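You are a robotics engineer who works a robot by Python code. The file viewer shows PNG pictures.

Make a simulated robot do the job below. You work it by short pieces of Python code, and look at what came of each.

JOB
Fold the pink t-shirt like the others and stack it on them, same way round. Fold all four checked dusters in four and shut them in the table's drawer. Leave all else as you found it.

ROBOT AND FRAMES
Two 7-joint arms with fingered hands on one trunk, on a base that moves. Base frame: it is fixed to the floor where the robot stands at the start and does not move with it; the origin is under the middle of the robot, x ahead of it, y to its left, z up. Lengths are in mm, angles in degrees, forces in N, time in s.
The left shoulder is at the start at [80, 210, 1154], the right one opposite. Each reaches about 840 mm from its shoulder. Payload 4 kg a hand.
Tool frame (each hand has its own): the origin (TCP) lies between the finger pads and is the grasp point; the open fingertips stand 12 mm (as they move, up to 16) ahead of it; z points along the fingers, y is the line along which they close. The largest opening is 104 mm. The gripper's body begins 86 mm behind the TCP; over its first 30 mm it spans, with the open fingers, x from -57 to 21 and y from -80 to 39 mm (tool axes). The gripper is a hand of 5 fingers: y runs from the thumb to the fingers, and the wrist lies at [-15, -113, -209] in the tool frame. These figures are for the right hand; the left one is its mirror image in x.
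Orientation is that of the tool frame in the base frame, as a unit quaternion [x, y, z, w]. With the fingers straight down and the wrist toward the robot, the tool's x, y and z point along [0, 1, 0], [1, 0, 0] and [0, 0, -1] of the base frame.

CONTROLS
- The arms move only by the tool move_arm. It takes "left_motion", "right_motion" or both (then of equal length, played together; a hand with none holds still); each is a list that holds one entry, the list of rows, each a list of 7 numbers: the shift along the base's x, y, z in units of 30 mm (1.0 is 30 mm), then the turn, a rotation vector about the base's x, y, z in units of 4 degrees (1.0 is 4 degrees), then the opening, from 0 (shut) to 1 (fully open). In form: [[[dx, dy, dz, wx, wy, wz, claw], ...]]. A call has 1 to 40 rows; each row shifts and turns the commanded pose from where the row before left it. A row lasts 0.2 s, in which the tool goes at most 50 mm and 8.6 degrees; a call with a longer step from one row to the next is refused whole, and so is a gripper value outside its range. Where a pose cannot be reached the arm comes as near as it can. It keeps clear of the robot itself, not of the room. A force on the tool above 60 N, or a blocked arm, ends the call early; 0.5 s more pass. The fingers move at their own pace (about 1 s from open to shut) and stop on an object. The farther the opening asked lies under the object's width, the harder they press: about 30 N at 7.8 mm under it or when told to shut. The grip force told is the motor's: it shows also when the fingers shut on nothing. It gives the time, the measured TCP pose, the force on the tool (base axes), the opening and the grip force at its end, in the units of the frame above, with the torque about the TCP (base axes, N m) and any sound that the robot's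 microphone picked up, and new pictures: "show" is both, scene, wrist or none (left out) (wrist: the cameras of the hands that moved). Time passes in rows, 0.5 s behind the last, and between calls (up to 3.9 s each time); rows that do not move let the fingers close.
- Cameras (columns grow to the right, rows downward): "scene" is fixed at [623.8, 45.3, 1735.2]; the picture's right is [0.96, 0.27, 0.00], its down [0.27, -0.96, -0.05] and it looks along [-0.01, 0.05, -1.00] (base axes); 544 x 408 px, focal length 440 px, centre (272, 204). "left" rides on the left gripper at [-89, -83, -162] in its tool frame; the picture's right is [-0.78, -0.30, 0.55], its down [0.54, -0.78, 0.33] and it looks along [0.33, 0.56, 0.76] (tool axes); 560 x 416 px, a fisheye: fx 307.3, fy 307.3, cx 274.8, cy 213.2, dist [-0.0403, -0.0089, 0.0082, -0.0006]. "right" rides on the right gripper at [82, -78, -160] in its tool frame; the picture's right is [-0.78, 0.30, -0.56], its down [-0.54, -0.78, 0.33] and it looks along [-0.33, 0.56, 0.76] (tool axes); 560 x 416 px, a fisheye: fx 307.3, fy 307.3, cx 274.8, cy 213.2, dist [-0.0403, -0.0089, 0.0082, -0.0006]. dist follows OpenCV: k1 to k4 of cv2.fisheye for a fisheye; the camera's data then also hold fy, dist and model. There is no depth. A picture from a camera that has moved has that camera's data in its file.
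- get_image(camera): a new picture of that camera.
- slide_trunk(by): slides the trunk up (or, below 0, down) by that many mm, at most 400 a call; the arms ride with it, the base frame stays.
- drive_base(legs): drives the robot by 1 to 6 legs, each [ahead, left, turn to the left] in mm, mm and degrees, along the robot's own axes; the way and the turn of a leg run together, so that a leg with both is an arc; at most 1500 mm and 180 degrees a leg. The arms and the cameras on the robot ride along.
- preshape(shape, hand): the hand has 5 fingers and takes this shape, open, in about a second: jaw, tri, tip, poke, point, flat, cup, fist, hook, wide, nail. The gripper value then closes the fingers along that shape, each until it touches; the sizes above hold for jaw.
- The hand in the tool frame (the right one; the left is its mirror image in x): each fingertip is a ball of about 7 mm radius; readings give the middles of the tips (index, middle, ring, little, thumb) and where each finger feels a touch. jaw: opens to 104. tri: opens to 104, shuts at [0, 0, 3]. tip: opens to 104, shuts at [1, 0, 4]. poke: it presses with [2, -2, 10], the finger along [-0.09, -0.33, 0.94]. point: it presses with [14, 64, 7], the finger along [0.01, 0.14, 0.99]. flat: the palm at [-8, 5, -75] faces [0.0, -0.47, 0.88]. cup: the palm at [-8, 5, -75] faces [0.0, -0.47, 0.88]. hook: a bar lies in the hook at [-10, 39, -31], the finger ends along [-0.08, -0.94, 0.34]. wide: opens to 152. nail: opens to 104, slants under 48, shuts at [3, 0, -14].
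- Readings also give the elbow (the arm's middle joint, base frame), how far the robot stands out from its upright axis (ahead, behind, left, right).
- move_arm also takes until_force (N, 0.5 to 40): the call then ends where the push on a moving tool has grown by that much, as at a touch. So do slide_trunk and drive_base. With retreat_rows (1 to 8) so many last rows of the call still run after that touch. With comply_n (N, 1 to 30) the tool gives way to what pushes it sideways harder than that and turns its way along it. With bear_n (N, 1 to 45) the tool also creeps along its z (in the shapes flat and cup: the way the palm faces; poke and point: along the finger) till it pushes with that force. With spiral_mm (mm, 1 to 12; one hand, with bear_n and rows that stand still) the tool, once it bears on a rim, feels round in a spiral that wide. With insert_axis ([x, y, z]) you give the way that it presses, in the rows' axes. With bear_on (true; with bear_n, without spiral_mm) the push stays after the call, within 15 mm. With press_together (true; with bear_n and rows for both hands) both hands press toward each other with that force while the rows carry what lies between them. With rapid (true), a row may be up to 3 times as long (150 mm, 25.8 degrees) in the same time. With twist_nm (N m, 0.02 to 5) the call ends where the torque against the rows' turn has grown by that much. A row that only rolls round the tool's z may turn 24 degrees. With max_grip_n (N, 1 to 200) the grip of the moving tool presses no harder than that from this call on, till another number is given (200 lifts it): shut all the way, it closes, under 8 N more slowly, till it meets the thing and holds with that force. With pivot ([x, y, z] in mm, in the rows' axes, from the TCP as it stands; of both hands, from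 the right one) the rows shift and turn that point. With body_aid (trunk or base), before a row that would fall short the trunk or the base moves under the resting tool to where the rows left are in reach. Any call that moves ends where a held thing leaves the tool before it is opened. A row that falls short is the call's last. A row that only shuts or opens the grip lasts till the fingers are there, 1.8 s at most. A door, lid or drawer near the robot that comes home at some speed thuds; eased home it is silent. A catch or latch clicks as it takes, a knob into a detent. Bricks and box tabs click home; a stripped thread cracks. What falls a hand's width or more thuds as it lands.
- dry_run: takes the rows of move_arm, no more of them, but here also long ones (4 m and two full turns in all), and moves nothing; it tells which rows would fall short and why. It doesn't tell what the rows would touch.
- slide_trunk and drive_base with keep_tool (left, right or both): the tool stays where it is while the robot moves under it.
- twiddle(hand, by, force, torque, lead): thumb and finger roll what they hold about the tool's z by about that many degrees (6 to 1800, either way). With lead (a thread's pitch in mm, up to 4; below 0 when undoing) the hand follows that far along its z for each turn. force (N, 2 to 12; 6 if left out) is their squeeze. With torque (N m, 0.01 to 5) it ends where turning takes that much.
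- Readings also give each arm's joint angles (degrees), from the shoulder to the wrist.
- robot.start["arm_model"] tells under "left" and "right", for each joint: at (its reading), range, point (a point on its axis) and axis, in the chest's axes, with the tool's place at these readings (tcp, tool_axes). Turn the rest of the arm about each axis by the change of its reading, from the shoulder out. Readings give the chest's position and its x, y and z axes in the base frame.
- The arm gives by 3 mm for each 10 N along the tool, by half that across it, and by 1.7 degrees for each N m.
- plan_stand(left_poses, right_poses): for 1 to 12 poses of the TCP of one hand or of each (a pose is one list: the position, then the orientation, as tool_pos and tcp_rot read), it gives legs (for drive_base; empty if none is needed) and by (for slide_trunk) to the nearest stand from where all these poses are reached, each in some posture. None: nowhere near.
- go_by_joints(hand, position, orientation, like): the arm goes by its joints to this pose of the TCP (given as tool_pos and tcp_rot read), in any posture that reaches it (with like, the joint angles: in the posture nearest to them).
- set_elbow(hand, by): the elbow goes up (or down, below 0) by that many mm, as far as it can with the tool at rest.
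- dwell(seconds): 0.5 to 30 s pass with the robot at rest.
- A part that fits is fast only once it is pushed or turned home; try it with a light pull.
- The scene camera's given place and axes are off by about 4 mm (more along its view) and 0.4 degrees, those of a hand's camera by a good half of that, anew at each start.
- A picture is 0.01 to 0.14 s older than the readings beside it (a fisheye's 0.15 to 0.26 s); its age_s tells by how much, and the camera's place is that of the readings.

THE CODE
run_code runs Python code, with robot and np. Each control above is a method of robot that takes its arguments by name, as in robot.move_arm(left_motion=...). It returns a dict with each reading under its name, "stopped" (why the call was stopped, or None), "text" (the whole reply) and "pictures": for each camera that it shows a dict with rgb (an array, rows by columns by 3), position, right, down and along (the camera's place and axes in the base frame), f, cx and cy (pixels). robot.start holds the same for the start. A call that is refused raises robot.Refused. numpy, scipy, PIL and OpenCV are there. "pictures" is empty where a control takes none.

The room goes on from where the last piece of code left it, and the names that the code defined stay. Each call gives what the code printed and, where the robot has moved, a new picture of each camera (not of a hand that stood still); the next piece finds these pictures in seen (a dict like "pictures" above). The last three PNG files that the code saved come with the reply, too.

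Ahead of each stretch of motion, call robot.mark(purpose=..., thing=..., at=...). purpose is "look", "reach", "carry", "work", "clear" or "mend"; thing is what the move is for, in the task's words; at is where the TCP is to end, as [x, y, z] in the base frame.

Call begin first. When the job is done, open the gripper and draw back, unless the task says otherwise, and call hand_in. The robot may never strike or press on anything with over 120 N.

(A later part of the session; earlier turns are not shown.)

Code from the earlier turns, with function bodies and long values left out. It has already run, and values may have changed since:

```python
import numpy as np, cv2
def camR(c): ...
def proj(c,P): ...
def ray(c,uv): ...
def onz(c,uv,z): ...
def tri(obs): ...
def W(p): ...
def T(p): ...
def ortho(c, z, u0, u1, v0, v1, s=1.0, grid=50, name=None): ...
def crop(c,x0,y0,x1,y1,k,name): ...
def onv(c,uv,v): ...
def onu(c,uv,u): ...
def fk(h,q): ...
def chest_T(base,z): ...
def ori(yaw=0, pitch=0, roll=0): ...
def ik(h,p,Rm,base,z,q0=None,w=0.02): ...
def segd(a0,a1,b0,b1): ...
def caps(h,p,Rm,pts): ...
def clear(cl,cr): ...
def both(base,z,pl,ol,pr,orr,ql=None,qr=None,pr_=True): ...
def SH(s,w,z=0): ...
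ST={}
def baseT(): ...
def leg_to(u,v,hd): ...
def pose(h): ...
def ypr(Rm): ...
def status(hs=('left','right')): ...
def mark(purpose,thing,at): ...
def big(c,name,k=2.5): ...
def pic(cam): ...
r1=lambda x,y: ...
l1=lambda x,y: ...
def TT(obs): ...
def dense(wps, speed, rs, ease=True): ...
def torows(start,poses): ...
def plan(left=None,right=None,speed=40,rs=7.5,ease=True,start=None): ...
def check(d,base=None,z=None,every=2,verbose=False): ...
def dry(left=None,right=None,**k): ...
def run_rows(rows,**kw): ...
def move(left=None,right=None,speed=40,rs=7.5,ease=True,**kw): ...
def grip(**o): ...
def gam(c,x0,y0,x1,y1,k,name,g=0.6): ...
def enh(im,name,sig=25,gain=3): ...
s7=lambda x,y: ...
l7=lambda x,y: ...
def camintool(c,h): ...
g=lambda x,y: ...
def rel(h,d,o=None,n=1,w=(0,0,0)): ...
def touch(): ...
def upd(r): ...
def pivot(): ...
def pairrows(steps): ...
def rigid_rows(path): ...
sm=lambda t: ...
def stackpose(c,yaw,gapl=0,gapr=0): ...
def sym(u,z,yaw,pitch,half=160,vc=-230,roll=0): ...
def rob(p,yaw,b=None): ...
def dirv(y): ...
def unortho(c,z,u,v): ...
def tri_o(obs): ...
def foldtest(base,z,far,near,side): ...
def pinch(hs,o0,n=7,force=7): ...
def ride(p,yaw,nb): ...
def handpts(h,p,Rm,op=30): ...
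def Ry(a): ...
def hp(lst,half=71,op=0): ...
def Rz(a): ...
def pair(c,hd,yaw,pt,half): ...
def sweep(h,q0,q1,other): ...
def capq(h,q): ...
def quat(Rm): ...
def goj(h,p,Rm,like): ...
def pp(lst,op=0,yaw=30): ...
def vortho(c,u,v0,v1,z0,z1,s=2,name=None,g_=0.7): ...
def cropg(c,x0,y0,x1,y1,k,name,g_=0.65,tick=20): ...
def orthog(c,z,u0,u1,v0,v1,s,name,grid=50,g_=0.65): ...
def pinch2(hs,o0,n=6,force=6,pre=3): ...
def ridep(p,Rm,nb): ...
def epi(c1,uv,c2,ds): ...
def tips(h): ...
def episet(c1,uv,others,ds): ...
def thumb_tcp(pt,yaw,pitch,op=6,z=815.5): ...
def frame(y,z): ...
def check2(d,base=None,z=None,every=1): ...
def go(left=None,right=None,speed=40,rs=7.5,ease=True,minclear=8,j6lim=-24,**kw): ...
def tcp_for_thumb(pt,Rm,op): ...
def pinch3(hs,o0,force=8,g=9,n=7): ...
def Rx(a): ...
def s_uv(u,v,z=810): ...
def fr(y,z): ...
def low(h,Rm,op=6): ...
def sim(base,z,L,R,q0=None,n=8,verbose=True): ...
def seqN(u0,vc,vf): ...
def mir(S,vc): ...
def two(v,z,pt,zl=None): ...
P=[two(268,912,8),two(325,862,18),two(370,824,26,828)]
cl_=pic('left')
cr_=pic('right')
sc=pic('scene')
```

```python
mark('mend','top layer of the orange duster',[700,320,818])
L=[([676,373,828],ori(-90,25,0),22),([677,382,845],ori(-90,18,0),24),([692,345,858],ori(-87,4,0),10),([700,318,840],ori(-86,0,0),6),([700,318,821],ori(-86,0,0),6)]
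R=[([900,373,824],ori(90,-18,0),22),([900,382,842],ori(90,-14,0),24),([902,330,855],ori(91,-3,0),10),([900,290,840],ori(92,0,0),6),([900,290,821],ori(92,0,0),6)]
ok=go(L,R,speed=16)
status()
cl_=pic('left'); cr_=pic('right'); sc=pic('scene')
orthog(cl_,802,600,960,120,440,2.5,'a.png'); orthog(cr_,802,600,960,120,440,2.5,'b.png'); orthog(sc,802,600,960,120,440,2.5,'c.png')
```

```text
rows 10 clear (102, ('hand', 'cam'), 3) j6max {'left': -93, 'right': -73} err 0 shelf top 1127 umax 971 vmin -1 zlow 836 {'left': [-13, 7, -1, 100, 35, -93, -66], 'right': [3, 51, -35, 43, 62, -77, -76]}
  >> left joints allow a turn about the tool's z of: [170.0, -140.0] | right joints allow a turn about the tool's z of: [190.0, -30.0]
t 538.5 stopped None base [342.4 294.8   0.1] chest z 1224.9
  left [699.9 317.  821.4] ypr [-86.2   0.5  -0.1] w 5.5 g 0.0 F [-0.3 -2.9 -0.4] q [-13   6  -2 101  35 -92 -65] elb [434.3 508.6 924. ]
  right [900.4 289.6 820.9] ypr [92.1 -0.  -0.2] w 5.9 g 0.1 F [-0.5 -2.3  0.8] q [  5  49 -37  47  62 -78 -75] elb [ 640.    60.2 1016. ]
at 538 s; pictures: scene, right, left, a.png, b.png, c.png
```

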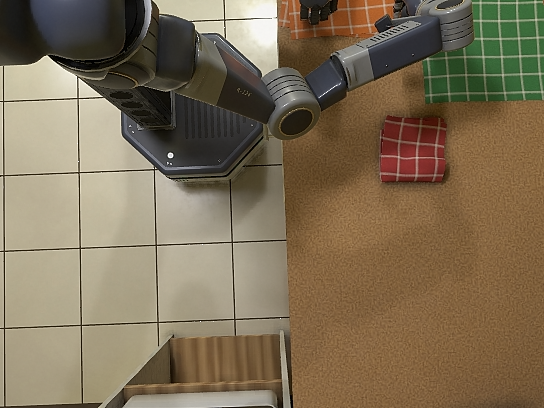

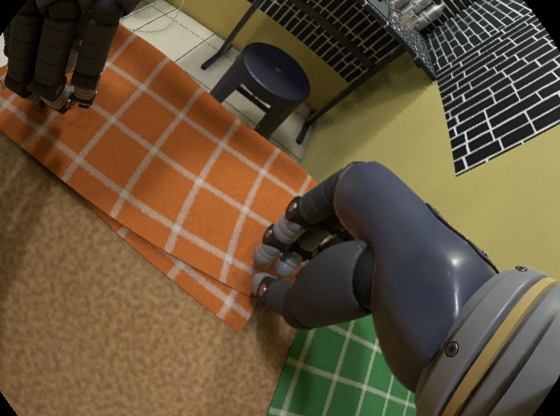

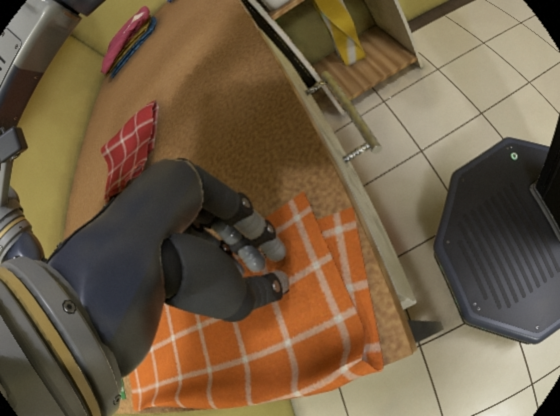

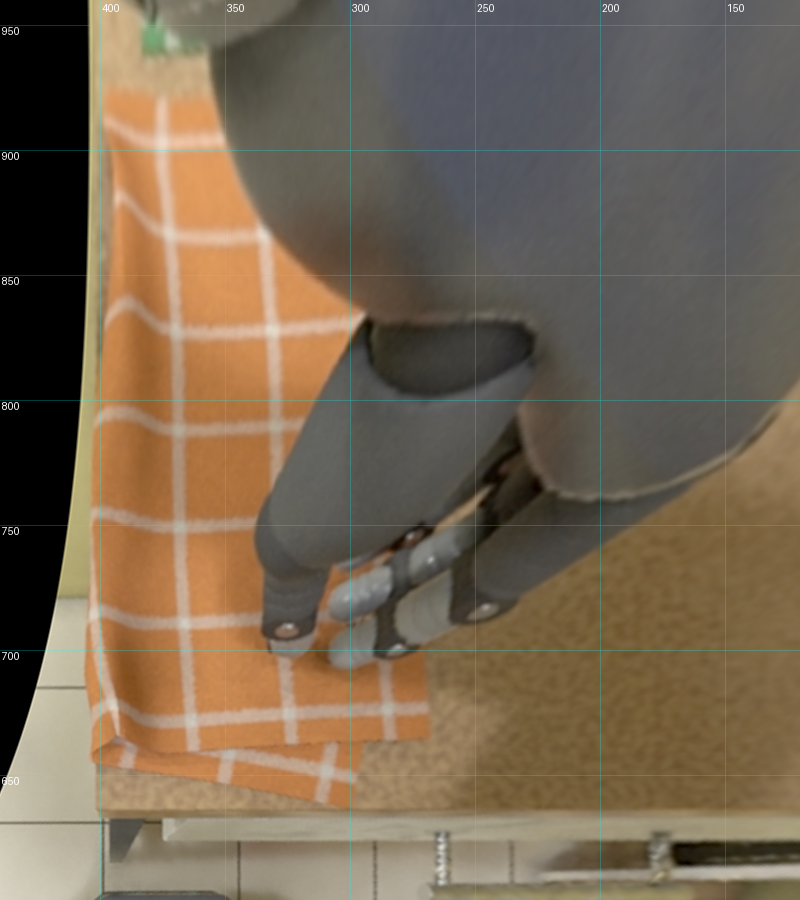

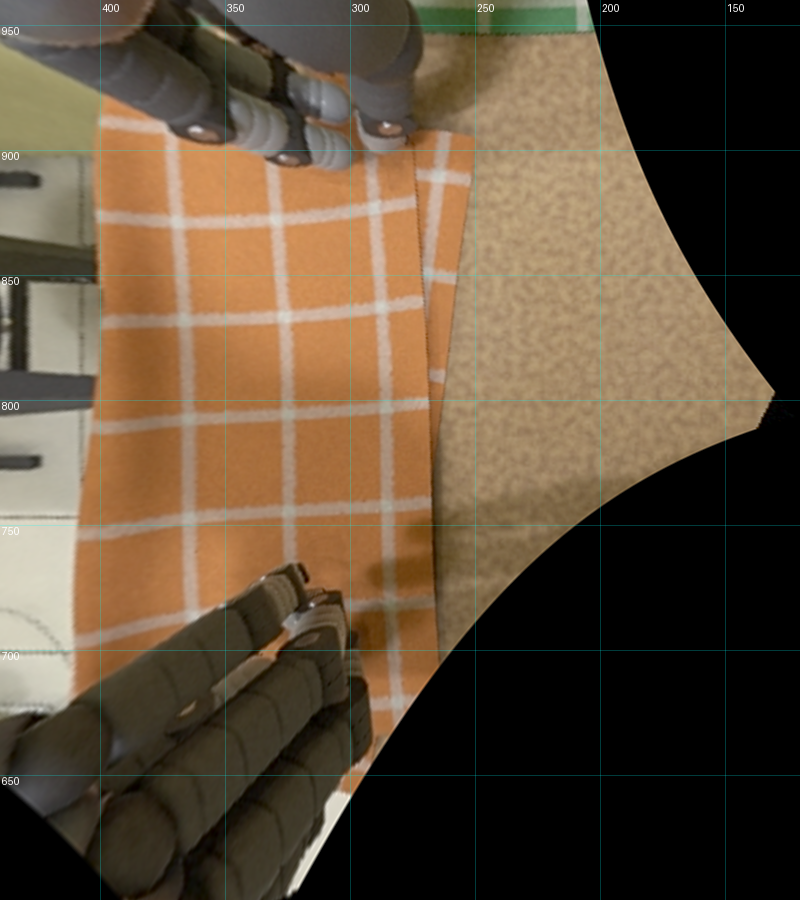

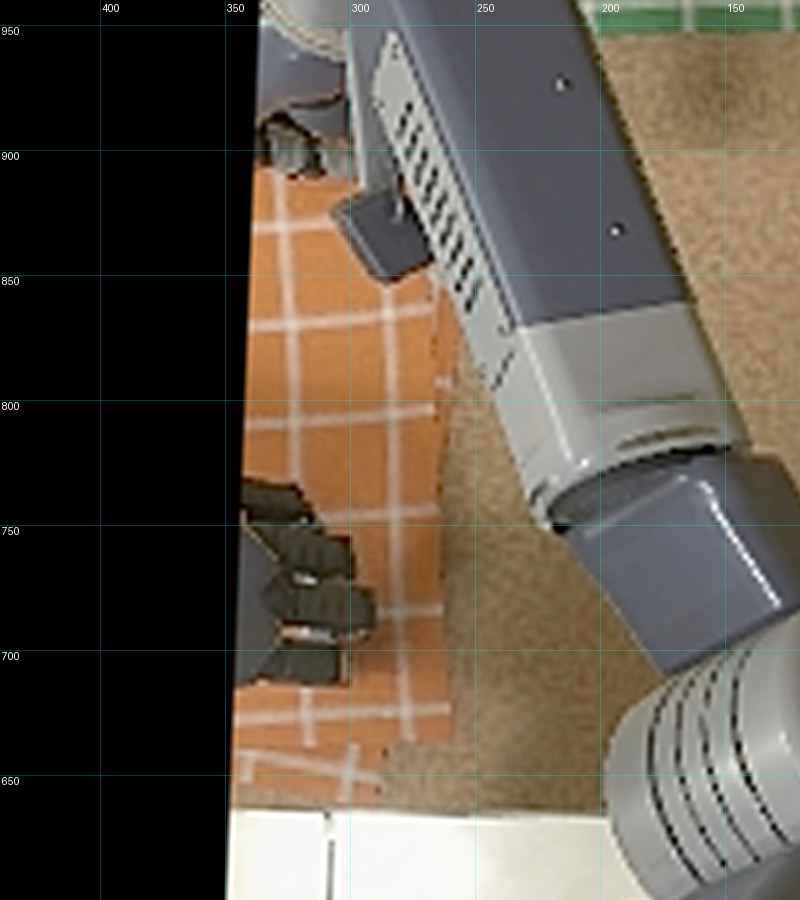

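```python
ok=go([([700,317,817.5],ori(-86,0,0),6)],[([899,297,817.5],ori(92,0,0),6)],speed=10)
grip(left=[6]*4,right=[6]*4,bear_n=4.5); status()
n=6
rows={'left':rel('left',(-15,21,0),6,n,(0,0,-12)),'right':rel('right',(-23,-20,0),6,n,(0,0,-12))}
print(rows['left'][0])
run_rows(rows,bear_n=4.5); status()
cl_=pic('left'); cr_=pic('right'); sc=pic('scene')
orthog(cl_,802,600,960,120,440,2.5,'a.png'); orthog(cr_,802,600,960,120,440,2.5,'b.png'); orthog(sc,802,600,960,120,440,2.5,'c.png')
```

```text
rows 1 clear (101, ('hand', 'cam'), 0) j6max {'left': -92, 'right': -76} err 0 shelf top 1079 umax 970 vmin 0 zlow 832 {'left': [-13, 6, -2, 99, 35, -92, -66], 'right': [2, 51, -36, 42, 63, -76, -76]}
  >> left joints allow a turn about the tool's z of: [170.0, -140.0] | right joints allow a turn about the tool's z of: [180.0, -30.0]
  >> left joints allow a turn about the tool's z of: [170.0, -140.0] | right joints allow a turn about the tool's z of: [180.0, -30.0]
t 540.2 stopped None base [342.4 294.8   0.1] chest z 1225.0
  left [699.7 316.4 812.1] ypr [-85.8   0.1  -0. ] w 5.5 g 0.0 F [-1.6 -3.4  4.5] q [-13   5  -3 100  35 -90 -65] elb [431.4 509.5 925. ]
  right [899.2 296.9 814.3] ypr [91.5 -0.  -0.1] w 6.0 g 0.1 F [-0.2 -1.4  1.2] q [  4  49 -37  46  62 -77 -75] elb [ 639.4   64.6 1015. ]
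[-0.11500856830754054, 0.08560715373965738, 0.0, 0.0, 0.0, -0.5, 0.057692307692307696]
  >> left joints allow a turn about the tool's z of: [160.0, -150.0] | right joints allow a turn about the tool's z of: [190.0, -60.0]
t 542.0 stopped None base [342.4 294.8   0.1] chest z 1224.9
  left [685.3 336.6 812.2] ypr [-97.7   0.1  -0. ] w 7.0 g 0.0 F [ 1.5 -5.3  4.8] q [-11   6  -2  99  38 -99 -77] elb [435.2 508.3 925. ]
  right [877.5 277.6 812.8] ypr [79.8  0.2 -0.2] w 7.0 g 0.0 F [3.3 1.5 4.1] q [ 11  39 -37  62  54 -75 -61] elb [595.3  45.2 981.1]
at 542 s; pictures: scene, right, left, a.png, b.png, c.png
```

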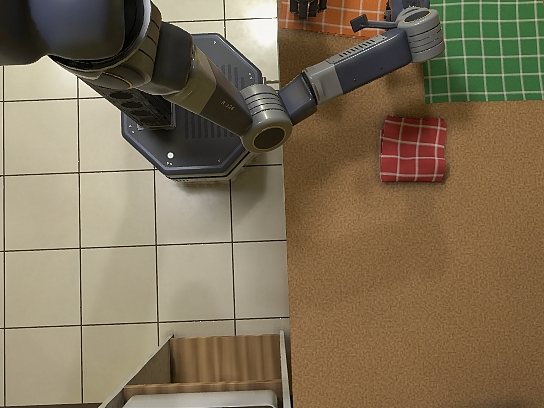

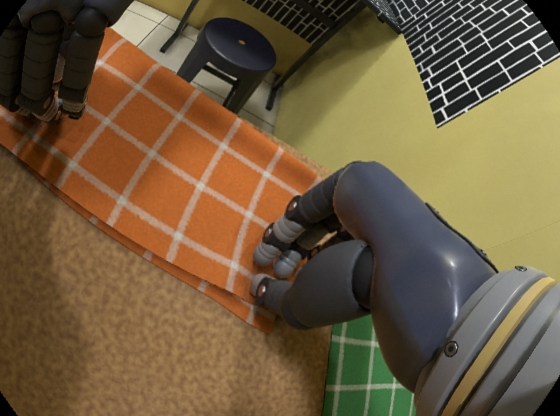

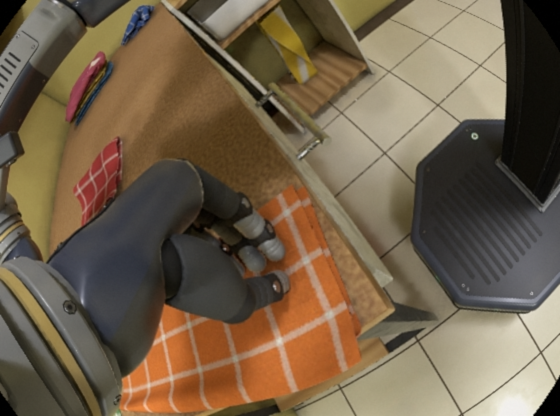

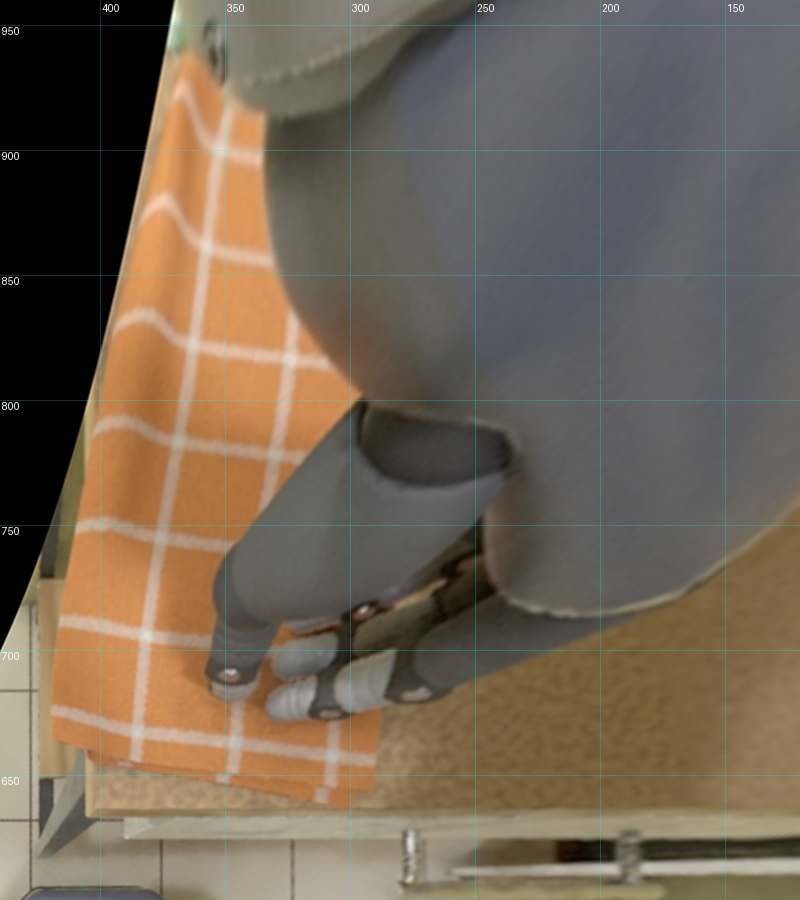

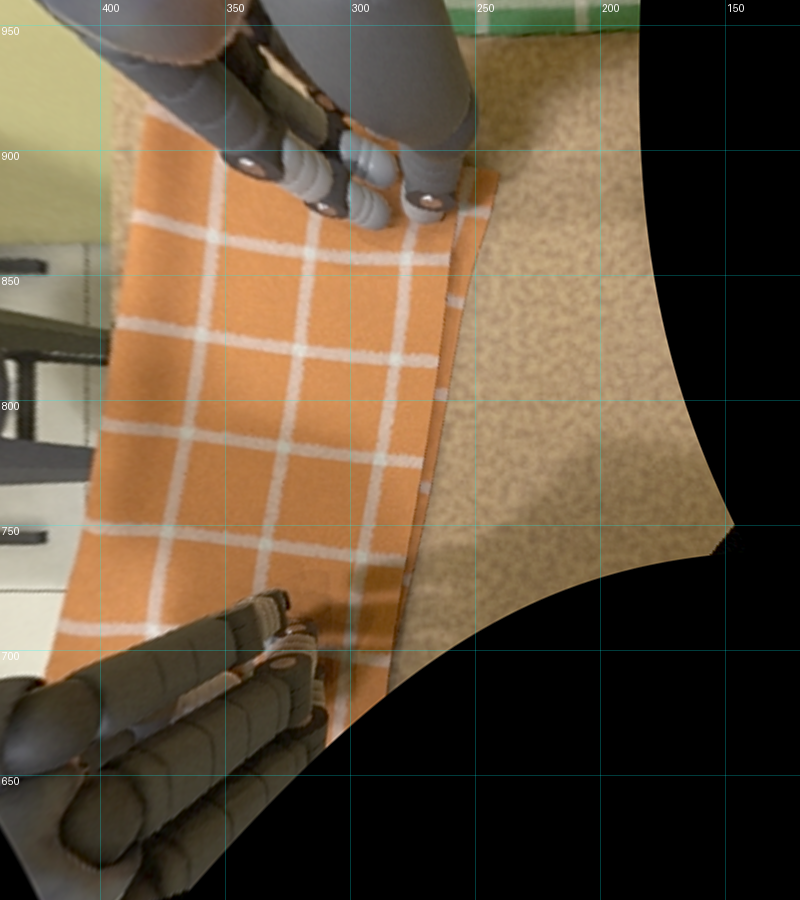

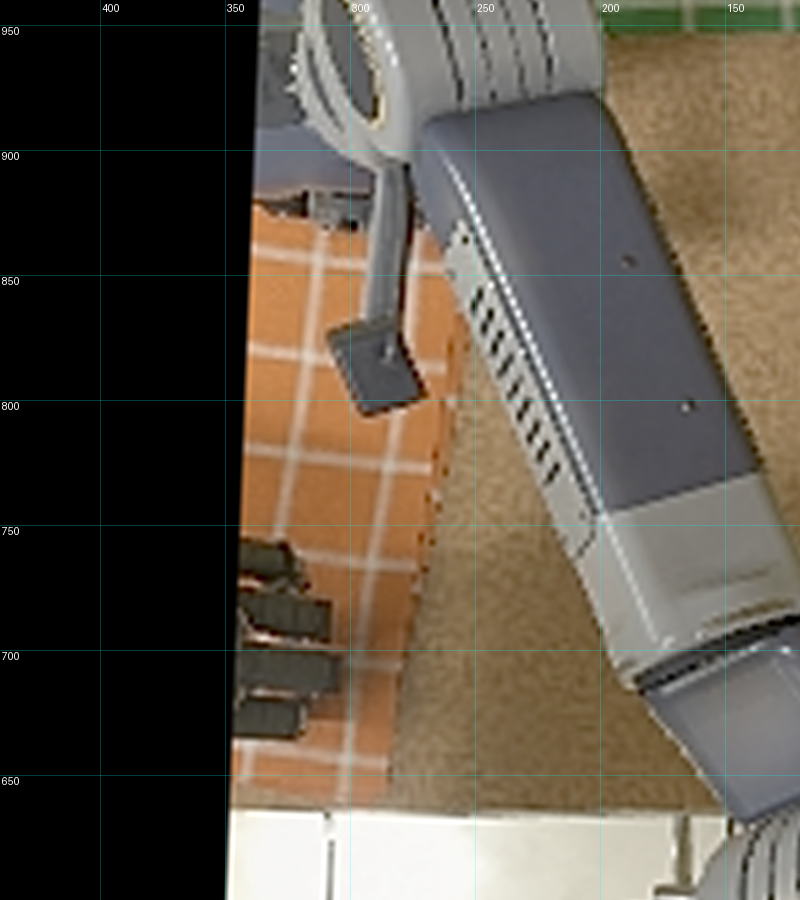

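```python
mark('reach','near fold corner of the orange duster',[685,398,813])
Rg=ori(-99,35,0)
L=[([685,340,828],ori(-98,4,0),14),([685,385,845],ori(-99,22,0),44),([685,400,832],Rg,48),([685,398.5,816.5],Rg,48)]
R=[([877,277,830],ori(80,0,0),10),([850,250,865],ori(62,0,8),24),([810,225,890],ori(40,0,16),36),([770,215,905],ori(15,0,26),40)]
ok=go(L,R,speed=24)
status()
cl_=pic('left'); cr_=pic('right')
cropg(cr_,0,0,400,316,2.5,'a.png'); cropg(cl_,160,140,460,416,3.2,'b.png')
```

```text
rows 12 clear (104, ('hand', 'cam'), 0) j6max {'left': -102, 'right': -76} err 0 shelf top 0 umax 939 vmin -32 zlow 826 {'left': [19, 9, -2, 76, 68, -114, -103], 'right': [26, 7, -27, 112, 32, -84, 3]}
  >> left joints allow a turn about the tool's z of: [0.0, -180.0] | right joints allow a turn about the tool's z of: [60.0, -200.0]
t 545.2 stopped None base [342.4 294.8   0.1] chest z 1224.7
  left [684.6 400.4 814.1] ypr [-98.9  34.8  -0.2] w 47.3 g 0.0 F [ 0.4 -3.6  0.8] q [  15    8    3   78   67 -114 -104] elb [445.6 514.4 925. ]
  right [768.8 214.6 902.7] ypr [15.   0.1 26.2] w 39.5 g 0.1 F [ 0.1  0.7 -1.1] q [ 27   5 -26 114  32 -84   1] elb [430.5  78.1 924. ]
at 545 s; pictures: scene, right, left, a.png, b.png
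```

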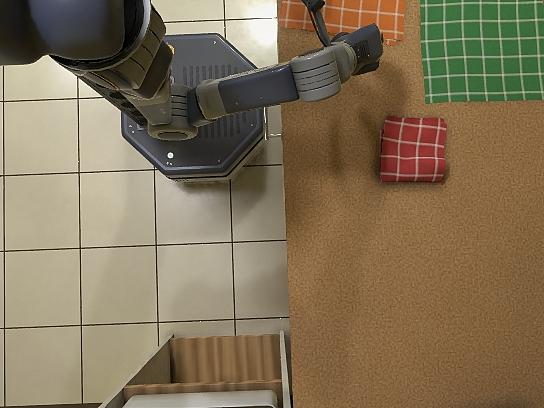

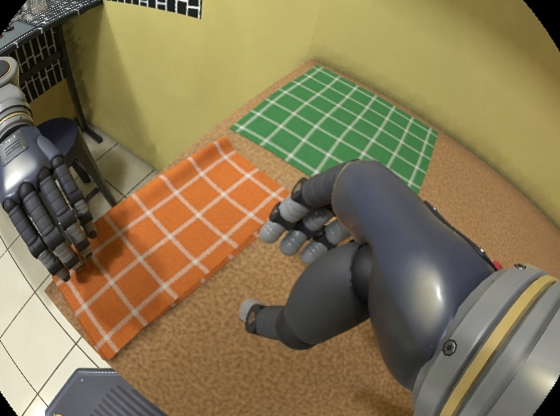

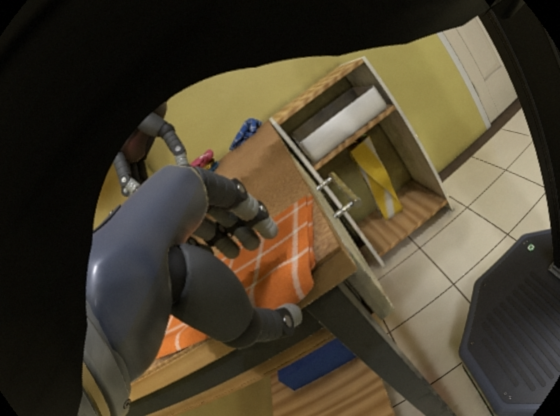

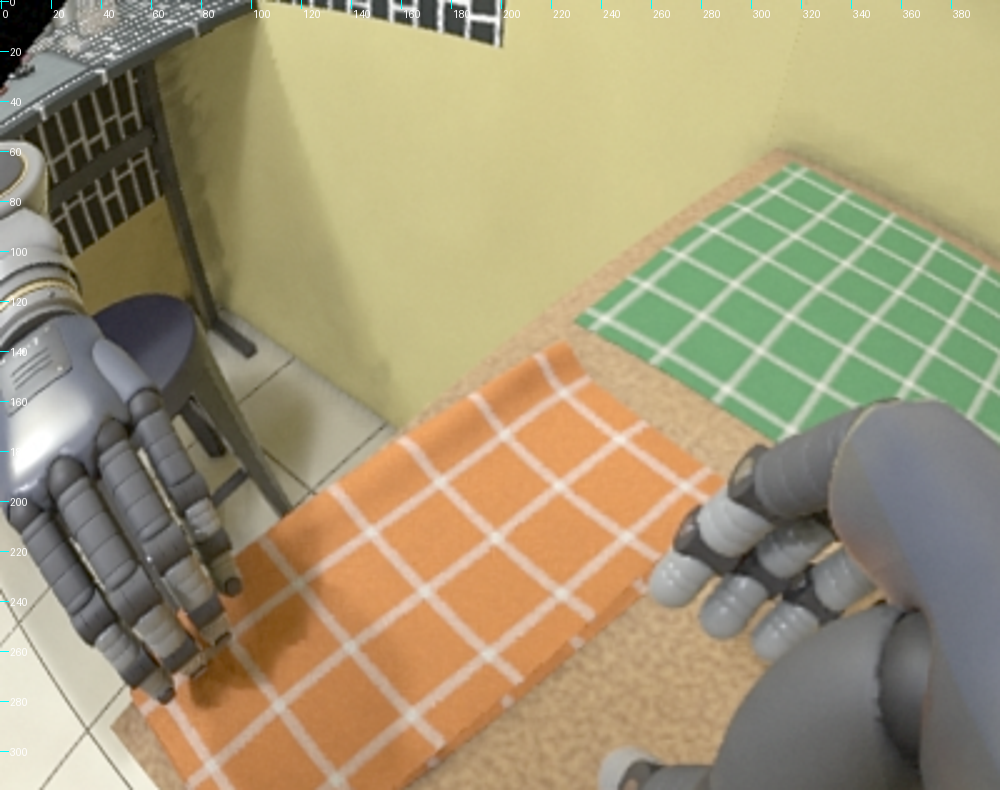

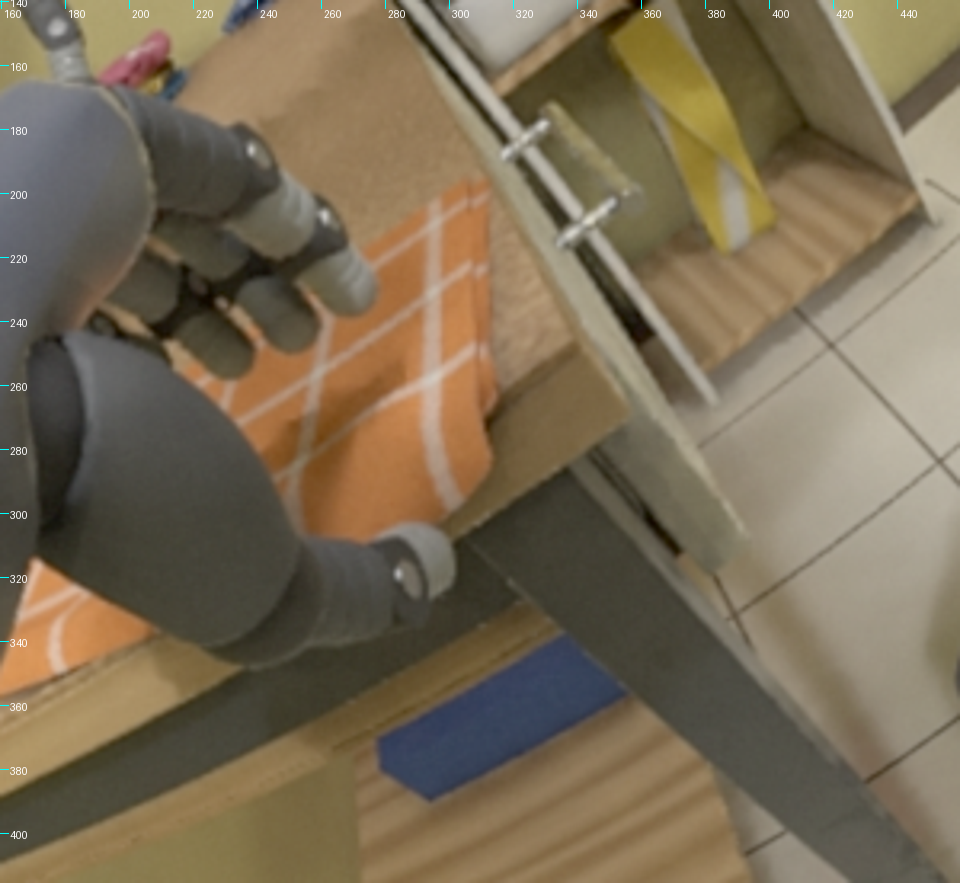

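```python
def campos(c): return T(np.array(c['position']))
def rayT(c,uv):
    o=campos(c); p=T(onz(c,uv,700)); d=p-o; return o,d/np.linalg.norm(d)
def inter(rs):
    A=np.zeros((3,3)); b=np.zeros(3)
    for o,d in rs:
        d=d/np.linalg.norm(d); M=np.eye(3)-np.outer(d,d); A+=M; b+=M@o
    x=np.linalg.solve(A,b); return x,[round(float(np.linalg.norm(np.cross(x-o,d/np.linalg.norm(d)))),1) for o,d in rs]
o1=np.array([685.3,336.6,812.2])+ori(-97.7,0,0)@np.array([-89,-83,-162])
print(o1, campos(cl_))
print(inter([(o1,np.array([676,419,802])-o1),rayT(cl_,(303,297))]))
print(inter([(o1,np.array([712,416.5,802])-o1),rayT(cl_,(254,306))]))
print('edge',T(onz(cl_,(341,246),799)),T(onz(cl_,(180,353),799)), 'thumb',tips('left')[4], proj(cl_,W(tips('left')[4])))
```

```text
[608.2 430.8 974.2] [622.9 573.4 900.2]
(array([676.9, 418.4, 793.8]), [2.1, 2.1])
(array([705.8, 416.8, 807.9]), [2.3, 2.3])
edge [637.6 403.7 799. ] [790.2 405.1 799. ] thumb [688.7 424.9 793.6] [[286.1 314.3]]
at 545 s; pictures: none, as the robot has not moved
```

```python
mark('work','take the fold corner of the orange duster',[685,399,813])
Rg=ori(-99,34.5,0)
rows={'left':rel('left',(0,1,-9),48)+rel('left',(0,0,0),44)+rel('left',(0,-2,0),34)+rel('left',(0,0,3),24)+rel('left',(0,0,3),14)+rel('left',(0,0,1.5),4)+rel('left',(0,0,0),0,3)}
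run_rows(rows,max_grip_n=15); status(); print(ST['left_fingertips'])
cl_=pic('left'); cr_=pic('right')
cropg(cr_,0,120,240,356,4,'a.png'); cropg(cl_,160,140,460,416,3.2,'b.png')
```

```text
>> left joints allow a turn about the tool's z of: [100.0, -180.0]
t 548.2 stopped None base [342.4 294.8   0.1] chest z 1224.7
  left [684.  399.9 812.7] ypr [-99.   34.6  -0.1] w 0.0 g 14.8 F [ 0.6 -2.4  2.3] q [  15    8    3   78   67 -114 -104] elb [444.6 514.7 925. ]
  right [768.6 214.8 902.6] ypr [15.2  0.  26.1] w 39.5 g 0.1 F [-0.9  1.4 -1. ] q [ 27   5 -26 114  32 -84   1] elb [430.5  78.1 924. ]
[[-7.0, 4.1, 3.0], [11.5, 1.8, 3.7], [27.1, -0.3, 0.2], [41.8, 0.5, -12.0], [0.3, -8.7, 4.0]]
at 548 s; pictures: scene, left, a.png, b.png
```

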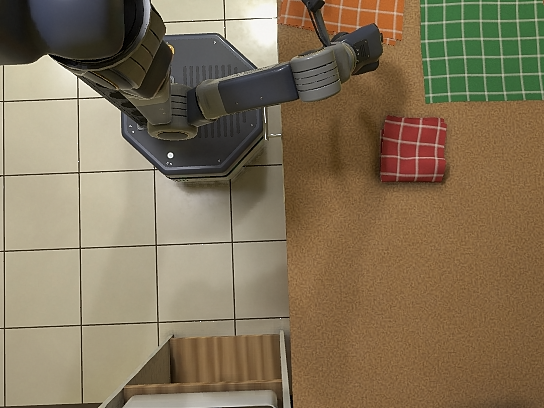

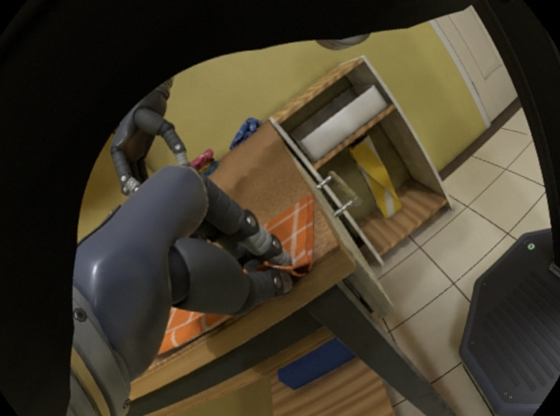

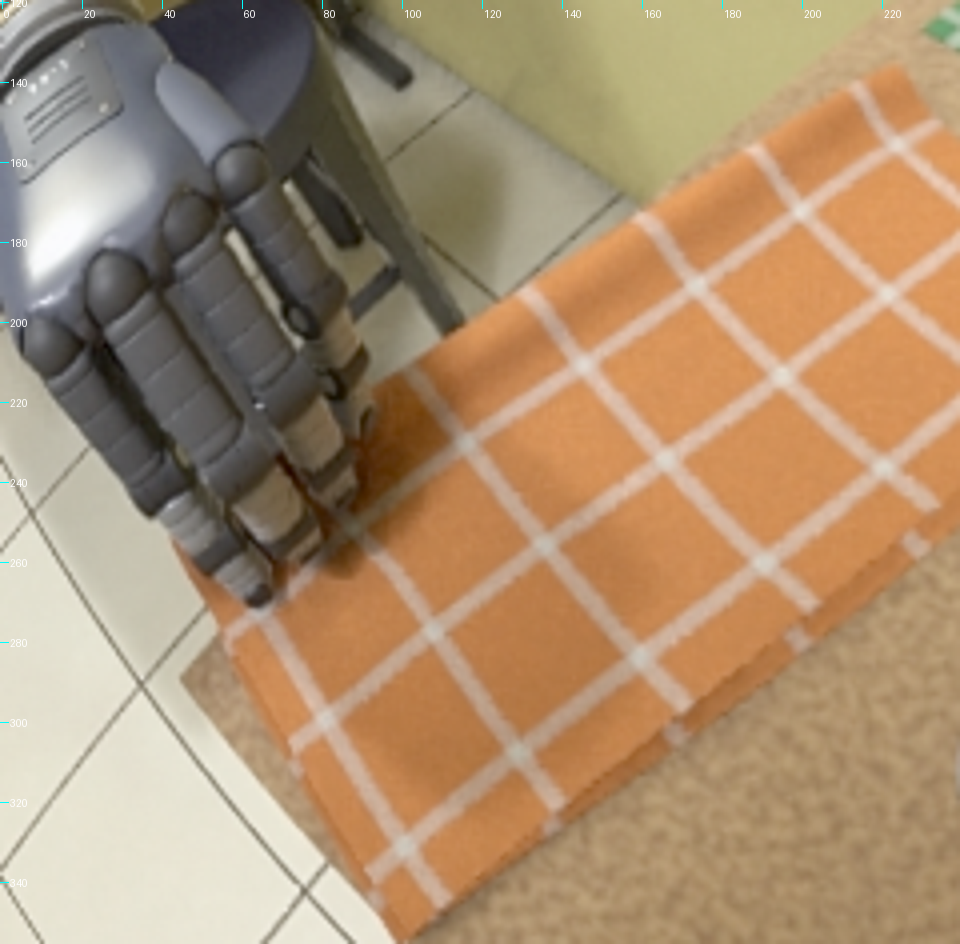

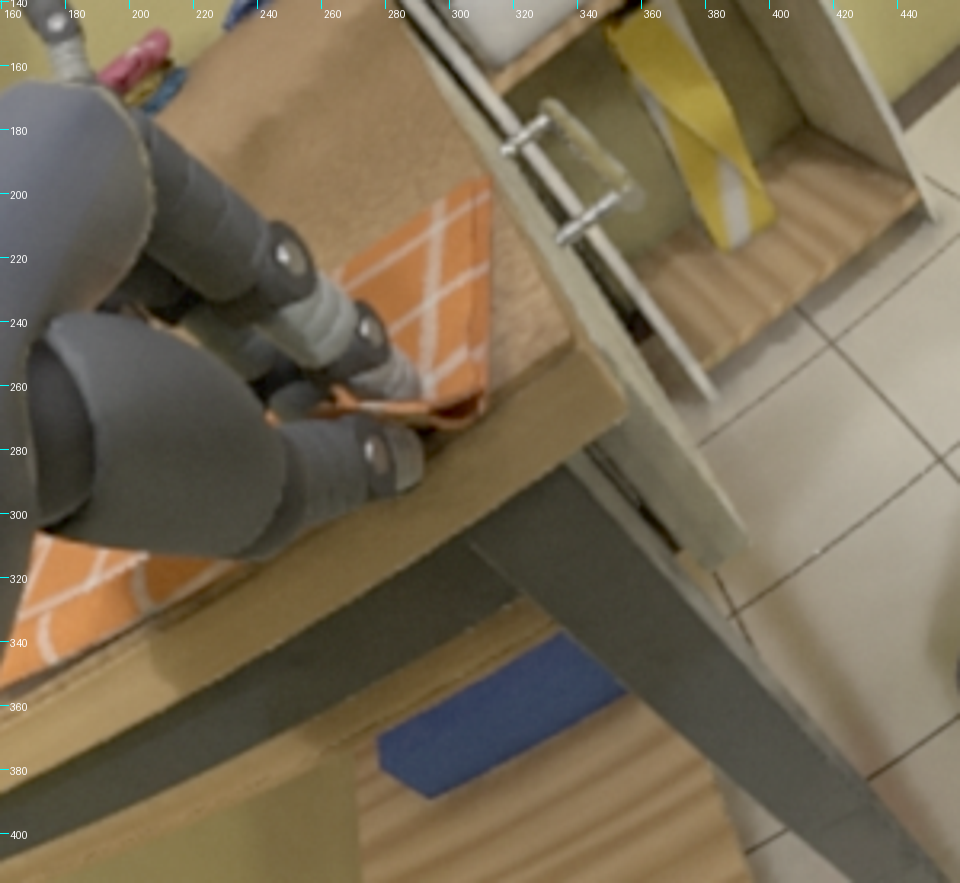

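```python
mark('work','second fold of the orange duster',[772,386,922])
L=[([688,400,832],ori(-92,35,-3),0),([722,395,880],ori(-50,22,-30),0),([772,386,922],ori(-4,0,-52),0)]
ok=go(L,None,speed=18)
status()
cl_=pic('left'); cr_=pic('right'); sc=pic('scene')
cropg(cr_,0,40,380,416,2.6,'a.png'); cropg(cl_,160,100,560,416,2.5,'b.png'); orthog(sc,830,600,960,120,440,2.5,'c.png')
```

```text
rows 15 clear (128, ('fing', 'fing'), 13) j6max {'left': -78} err 0 shelf top 0 umax 831 vmin 0 zlow 832 {'left': [11, 0, 3, 108, 53, -78, 4]}
  >> left joints allow a turn about the tool's z of: [180.0, -70.0]
t 552.0 stopped None base [342.4 294.8   0.1] chest z 1224.7
  left [772.5 385.1 921.7] ypr [ -3.8   0.2 -51.9] w 0.0 g 6.8 F [-1.2 -0.6  0.2] q [ 10  -2   2 110  53 -77   4] elb [397.3 504.7 925. ]
  right [768.5 214.6 902.7] ypr [15.2  0.  26.1] w 39.5 g 0.2 F [-2.   1.1 -1.6] q [ 27   5 -26 114  32 -84   1] elb [430.5  78.1 924. ]
at 552 s; pictures: scene, left, a.png, b.png, c.png
```

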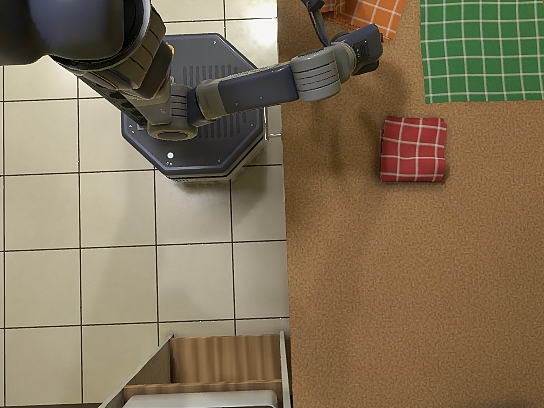

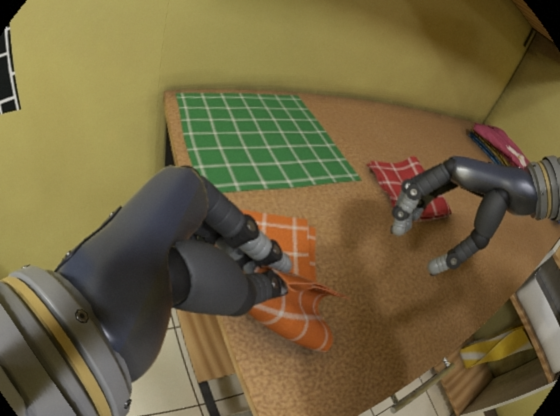

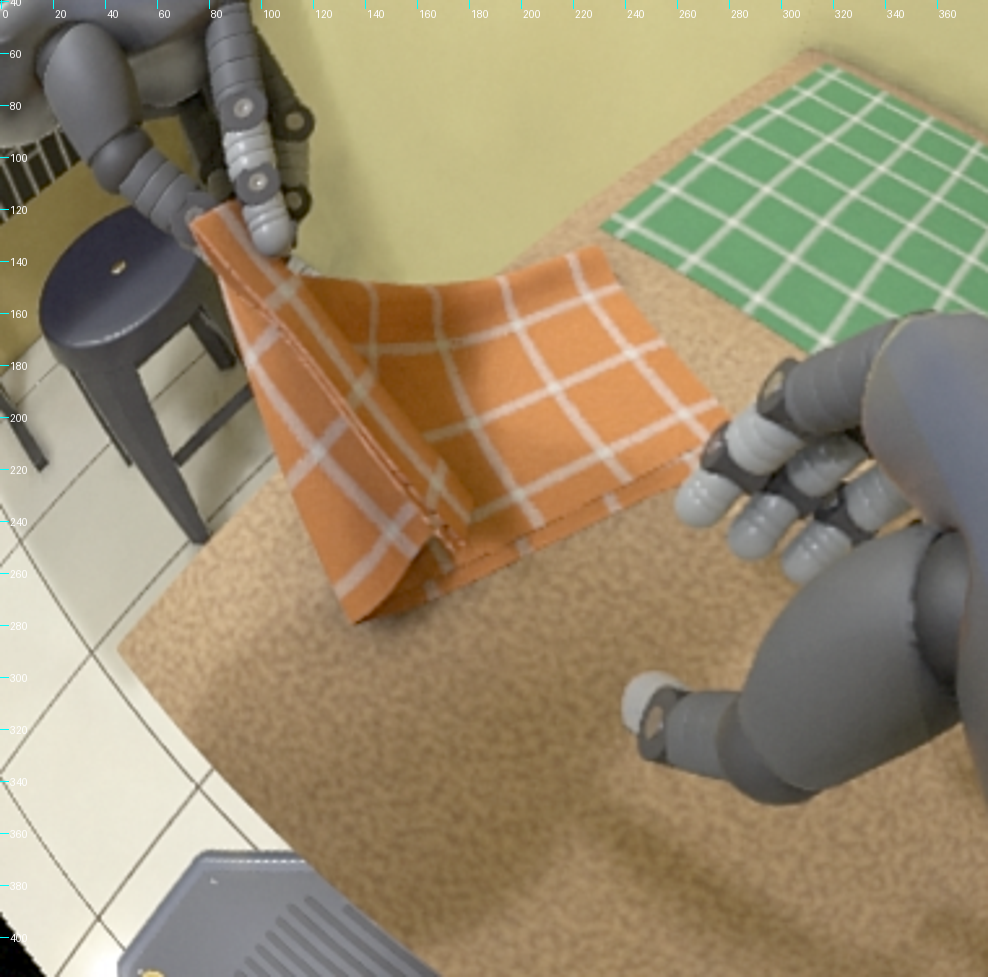

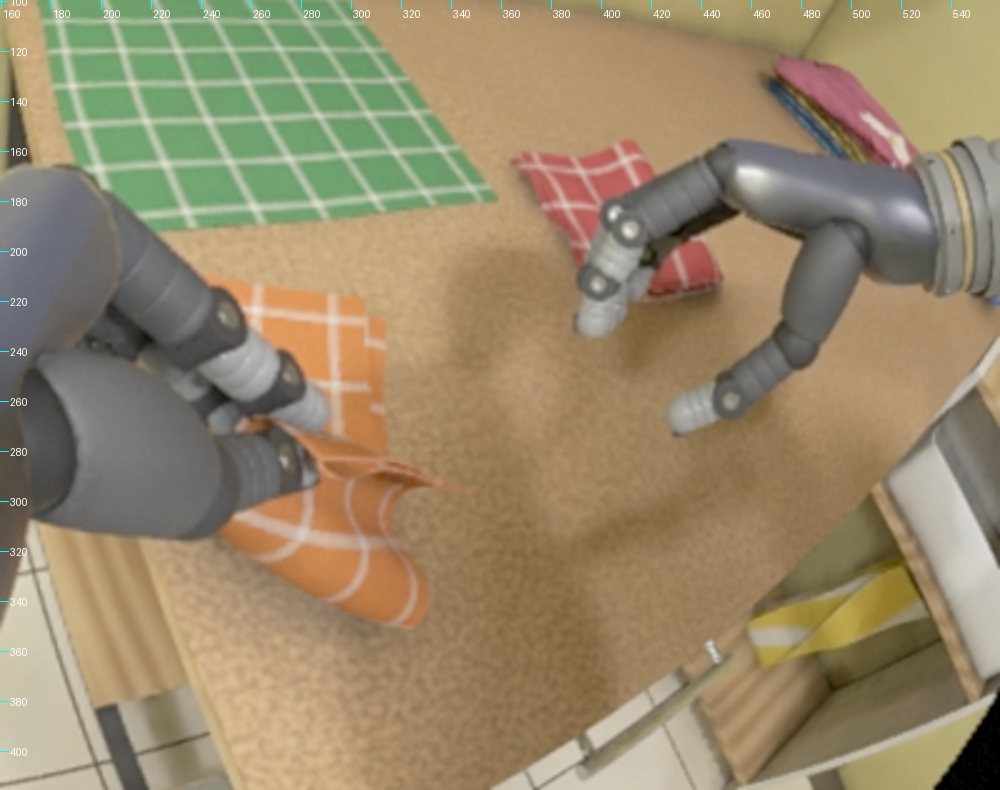

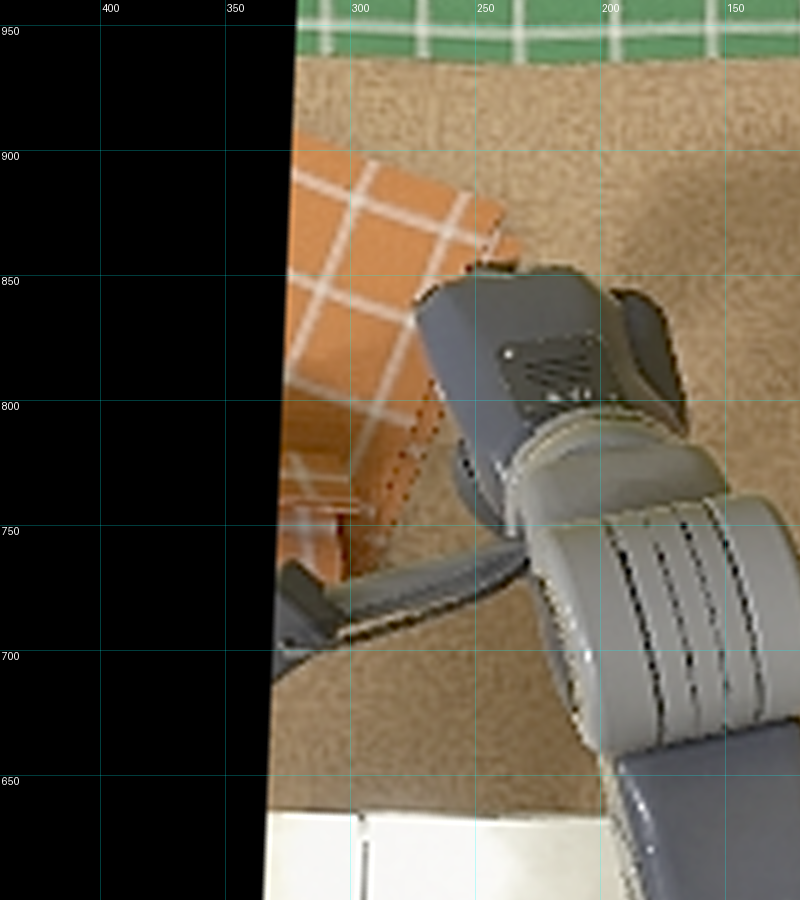

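```python
print('tip',inter([rayT(cr_,(176,251)),rayT(cl_,(345,296))]))
print('tip2',inter([rayT(cr_,(166,245)),rayT(cl_,(338,295))]))
print('loop',inter([rayT(cr_,(136,279)),rayT(cl_,(326,349))]))
print('corner',inter([rayT(cr_,(74,124)),rayT(cl_,(281,281))]))
print('far top open',T(onz(cl_,(305,219),804)),'bottom',T(onz(cl_,(313,227),801)),'far fold',T(onz(cr_,(229,135),812)))
cropg(cr_,60,100,240,300,5,'a.png'); cropg(cl_,240,220,380,360,6,'b.png')
orthog(cr_,803,660,960,180,440,3,'c.png')
```

```text
tip (array([757.1, 291.4, 854.7]), [1.2, 1.2])
tip2 (array([757.2, 300.7, 857.7]), [3.4, 3.4])
loop (array([719.8, 316.2, 821.4]), [0.5, 0.5])
corner (array([754.3, 390.8, 942.3]), [0.7, 0.7])
far top open [888.5 254.3 804. ] bottom [876.  246.6 801. ] far fold [927.6 366.6 812. ]
at 552 s; pictures: a.png, b.png, c.png
```

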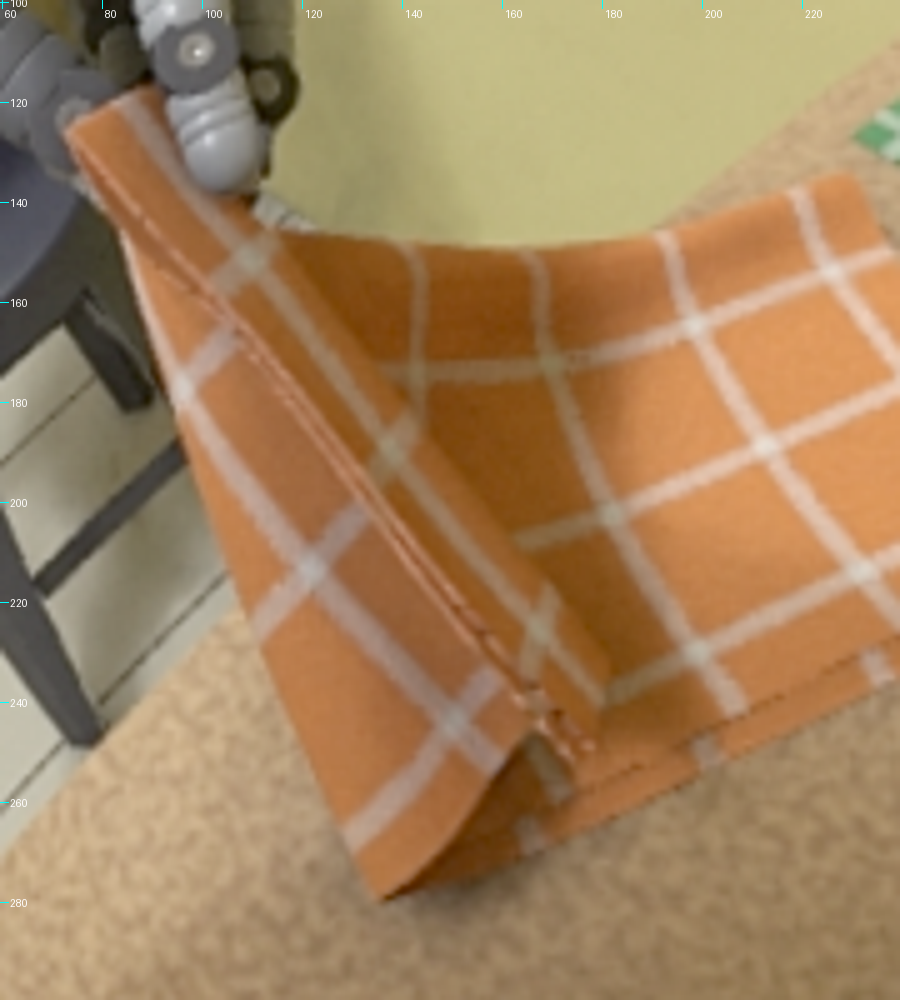

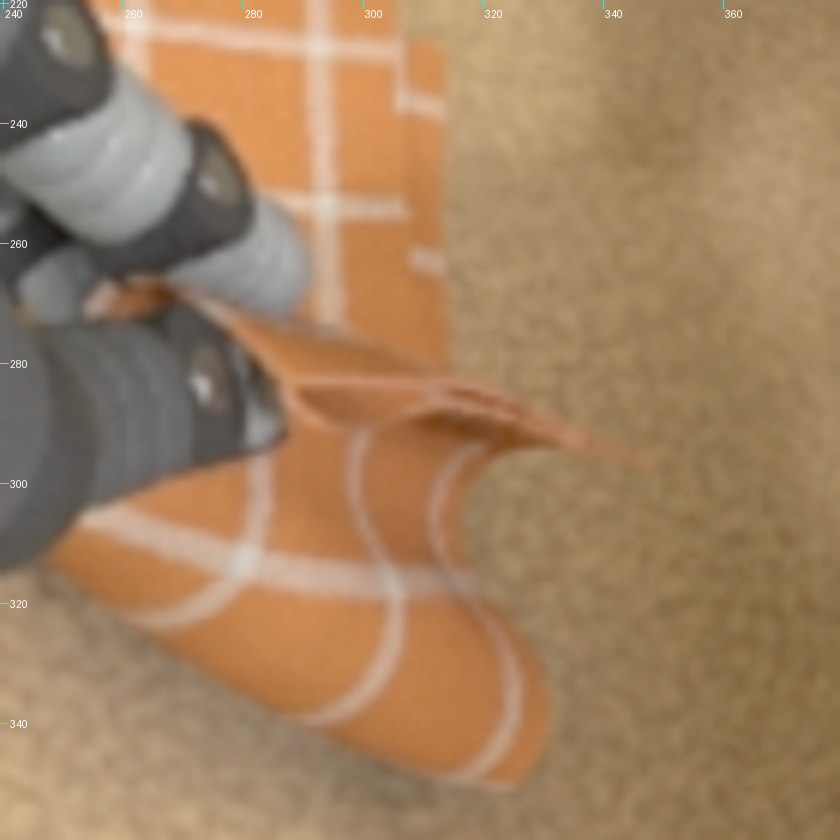

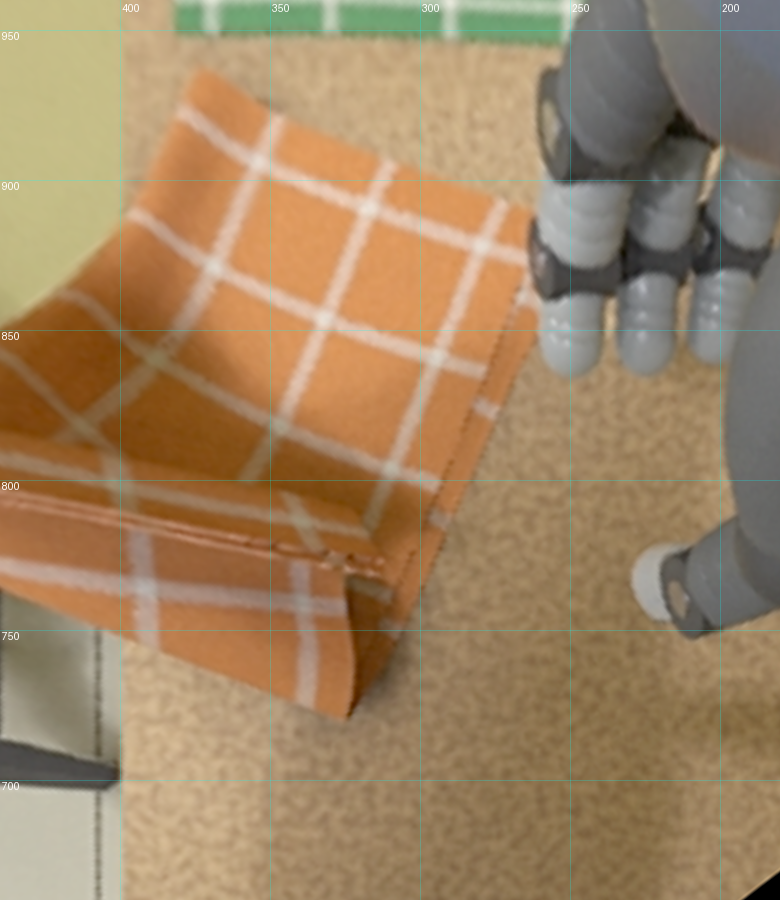

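```python
Rg=fr((0.9,-0.3,0.3),(0.40,0.61,-0.68)); pg=np.array([766,316,860.])
mark('reach','open corner of the orange duster',pg)
ok=go(right=[(pg-Rg[:,2]*50,Rg,32),(pg,Rg,32)],speed=20)
status()
cl_=pic('left'); cr_=pic('right')
cropg(cr_,100,100,400,400,3.2,'a.png'); cropg(cl_,220,180,440,400,4.4,'b.png')
```

```text
rows 9 clear (45, ('fing', 'fing'), 7) j6max {'right': -19} err 0 shelf top 0 umax 824 vmin 0 zlow 849 {'right': [36, -30, -47, 105, 10, -19, 13]}
NOT RUN (check)
t 552.0 stopped None base [342.4 294.8   0.1] chest z 1224.7
  left [772.5 385.1 921.7] ypr [ -3.8   0.2 -51.9] w 0.0 g 6.8 F [-1.2 -0.6  0.2] q [ 10  -2   2 110  53 -77   4] elb [397.3 504.7 925. ]
  right [768.5 214.6 902.7] ypr [15.2  0.  26.1] w 39.5 g 0.2 F [-2.   1.1 -1.6] q [ 27   5 -26 114  32 -84   1] elb [430.5  78.1 924. ]
at 552 s; pictures: a.png, b.png
```

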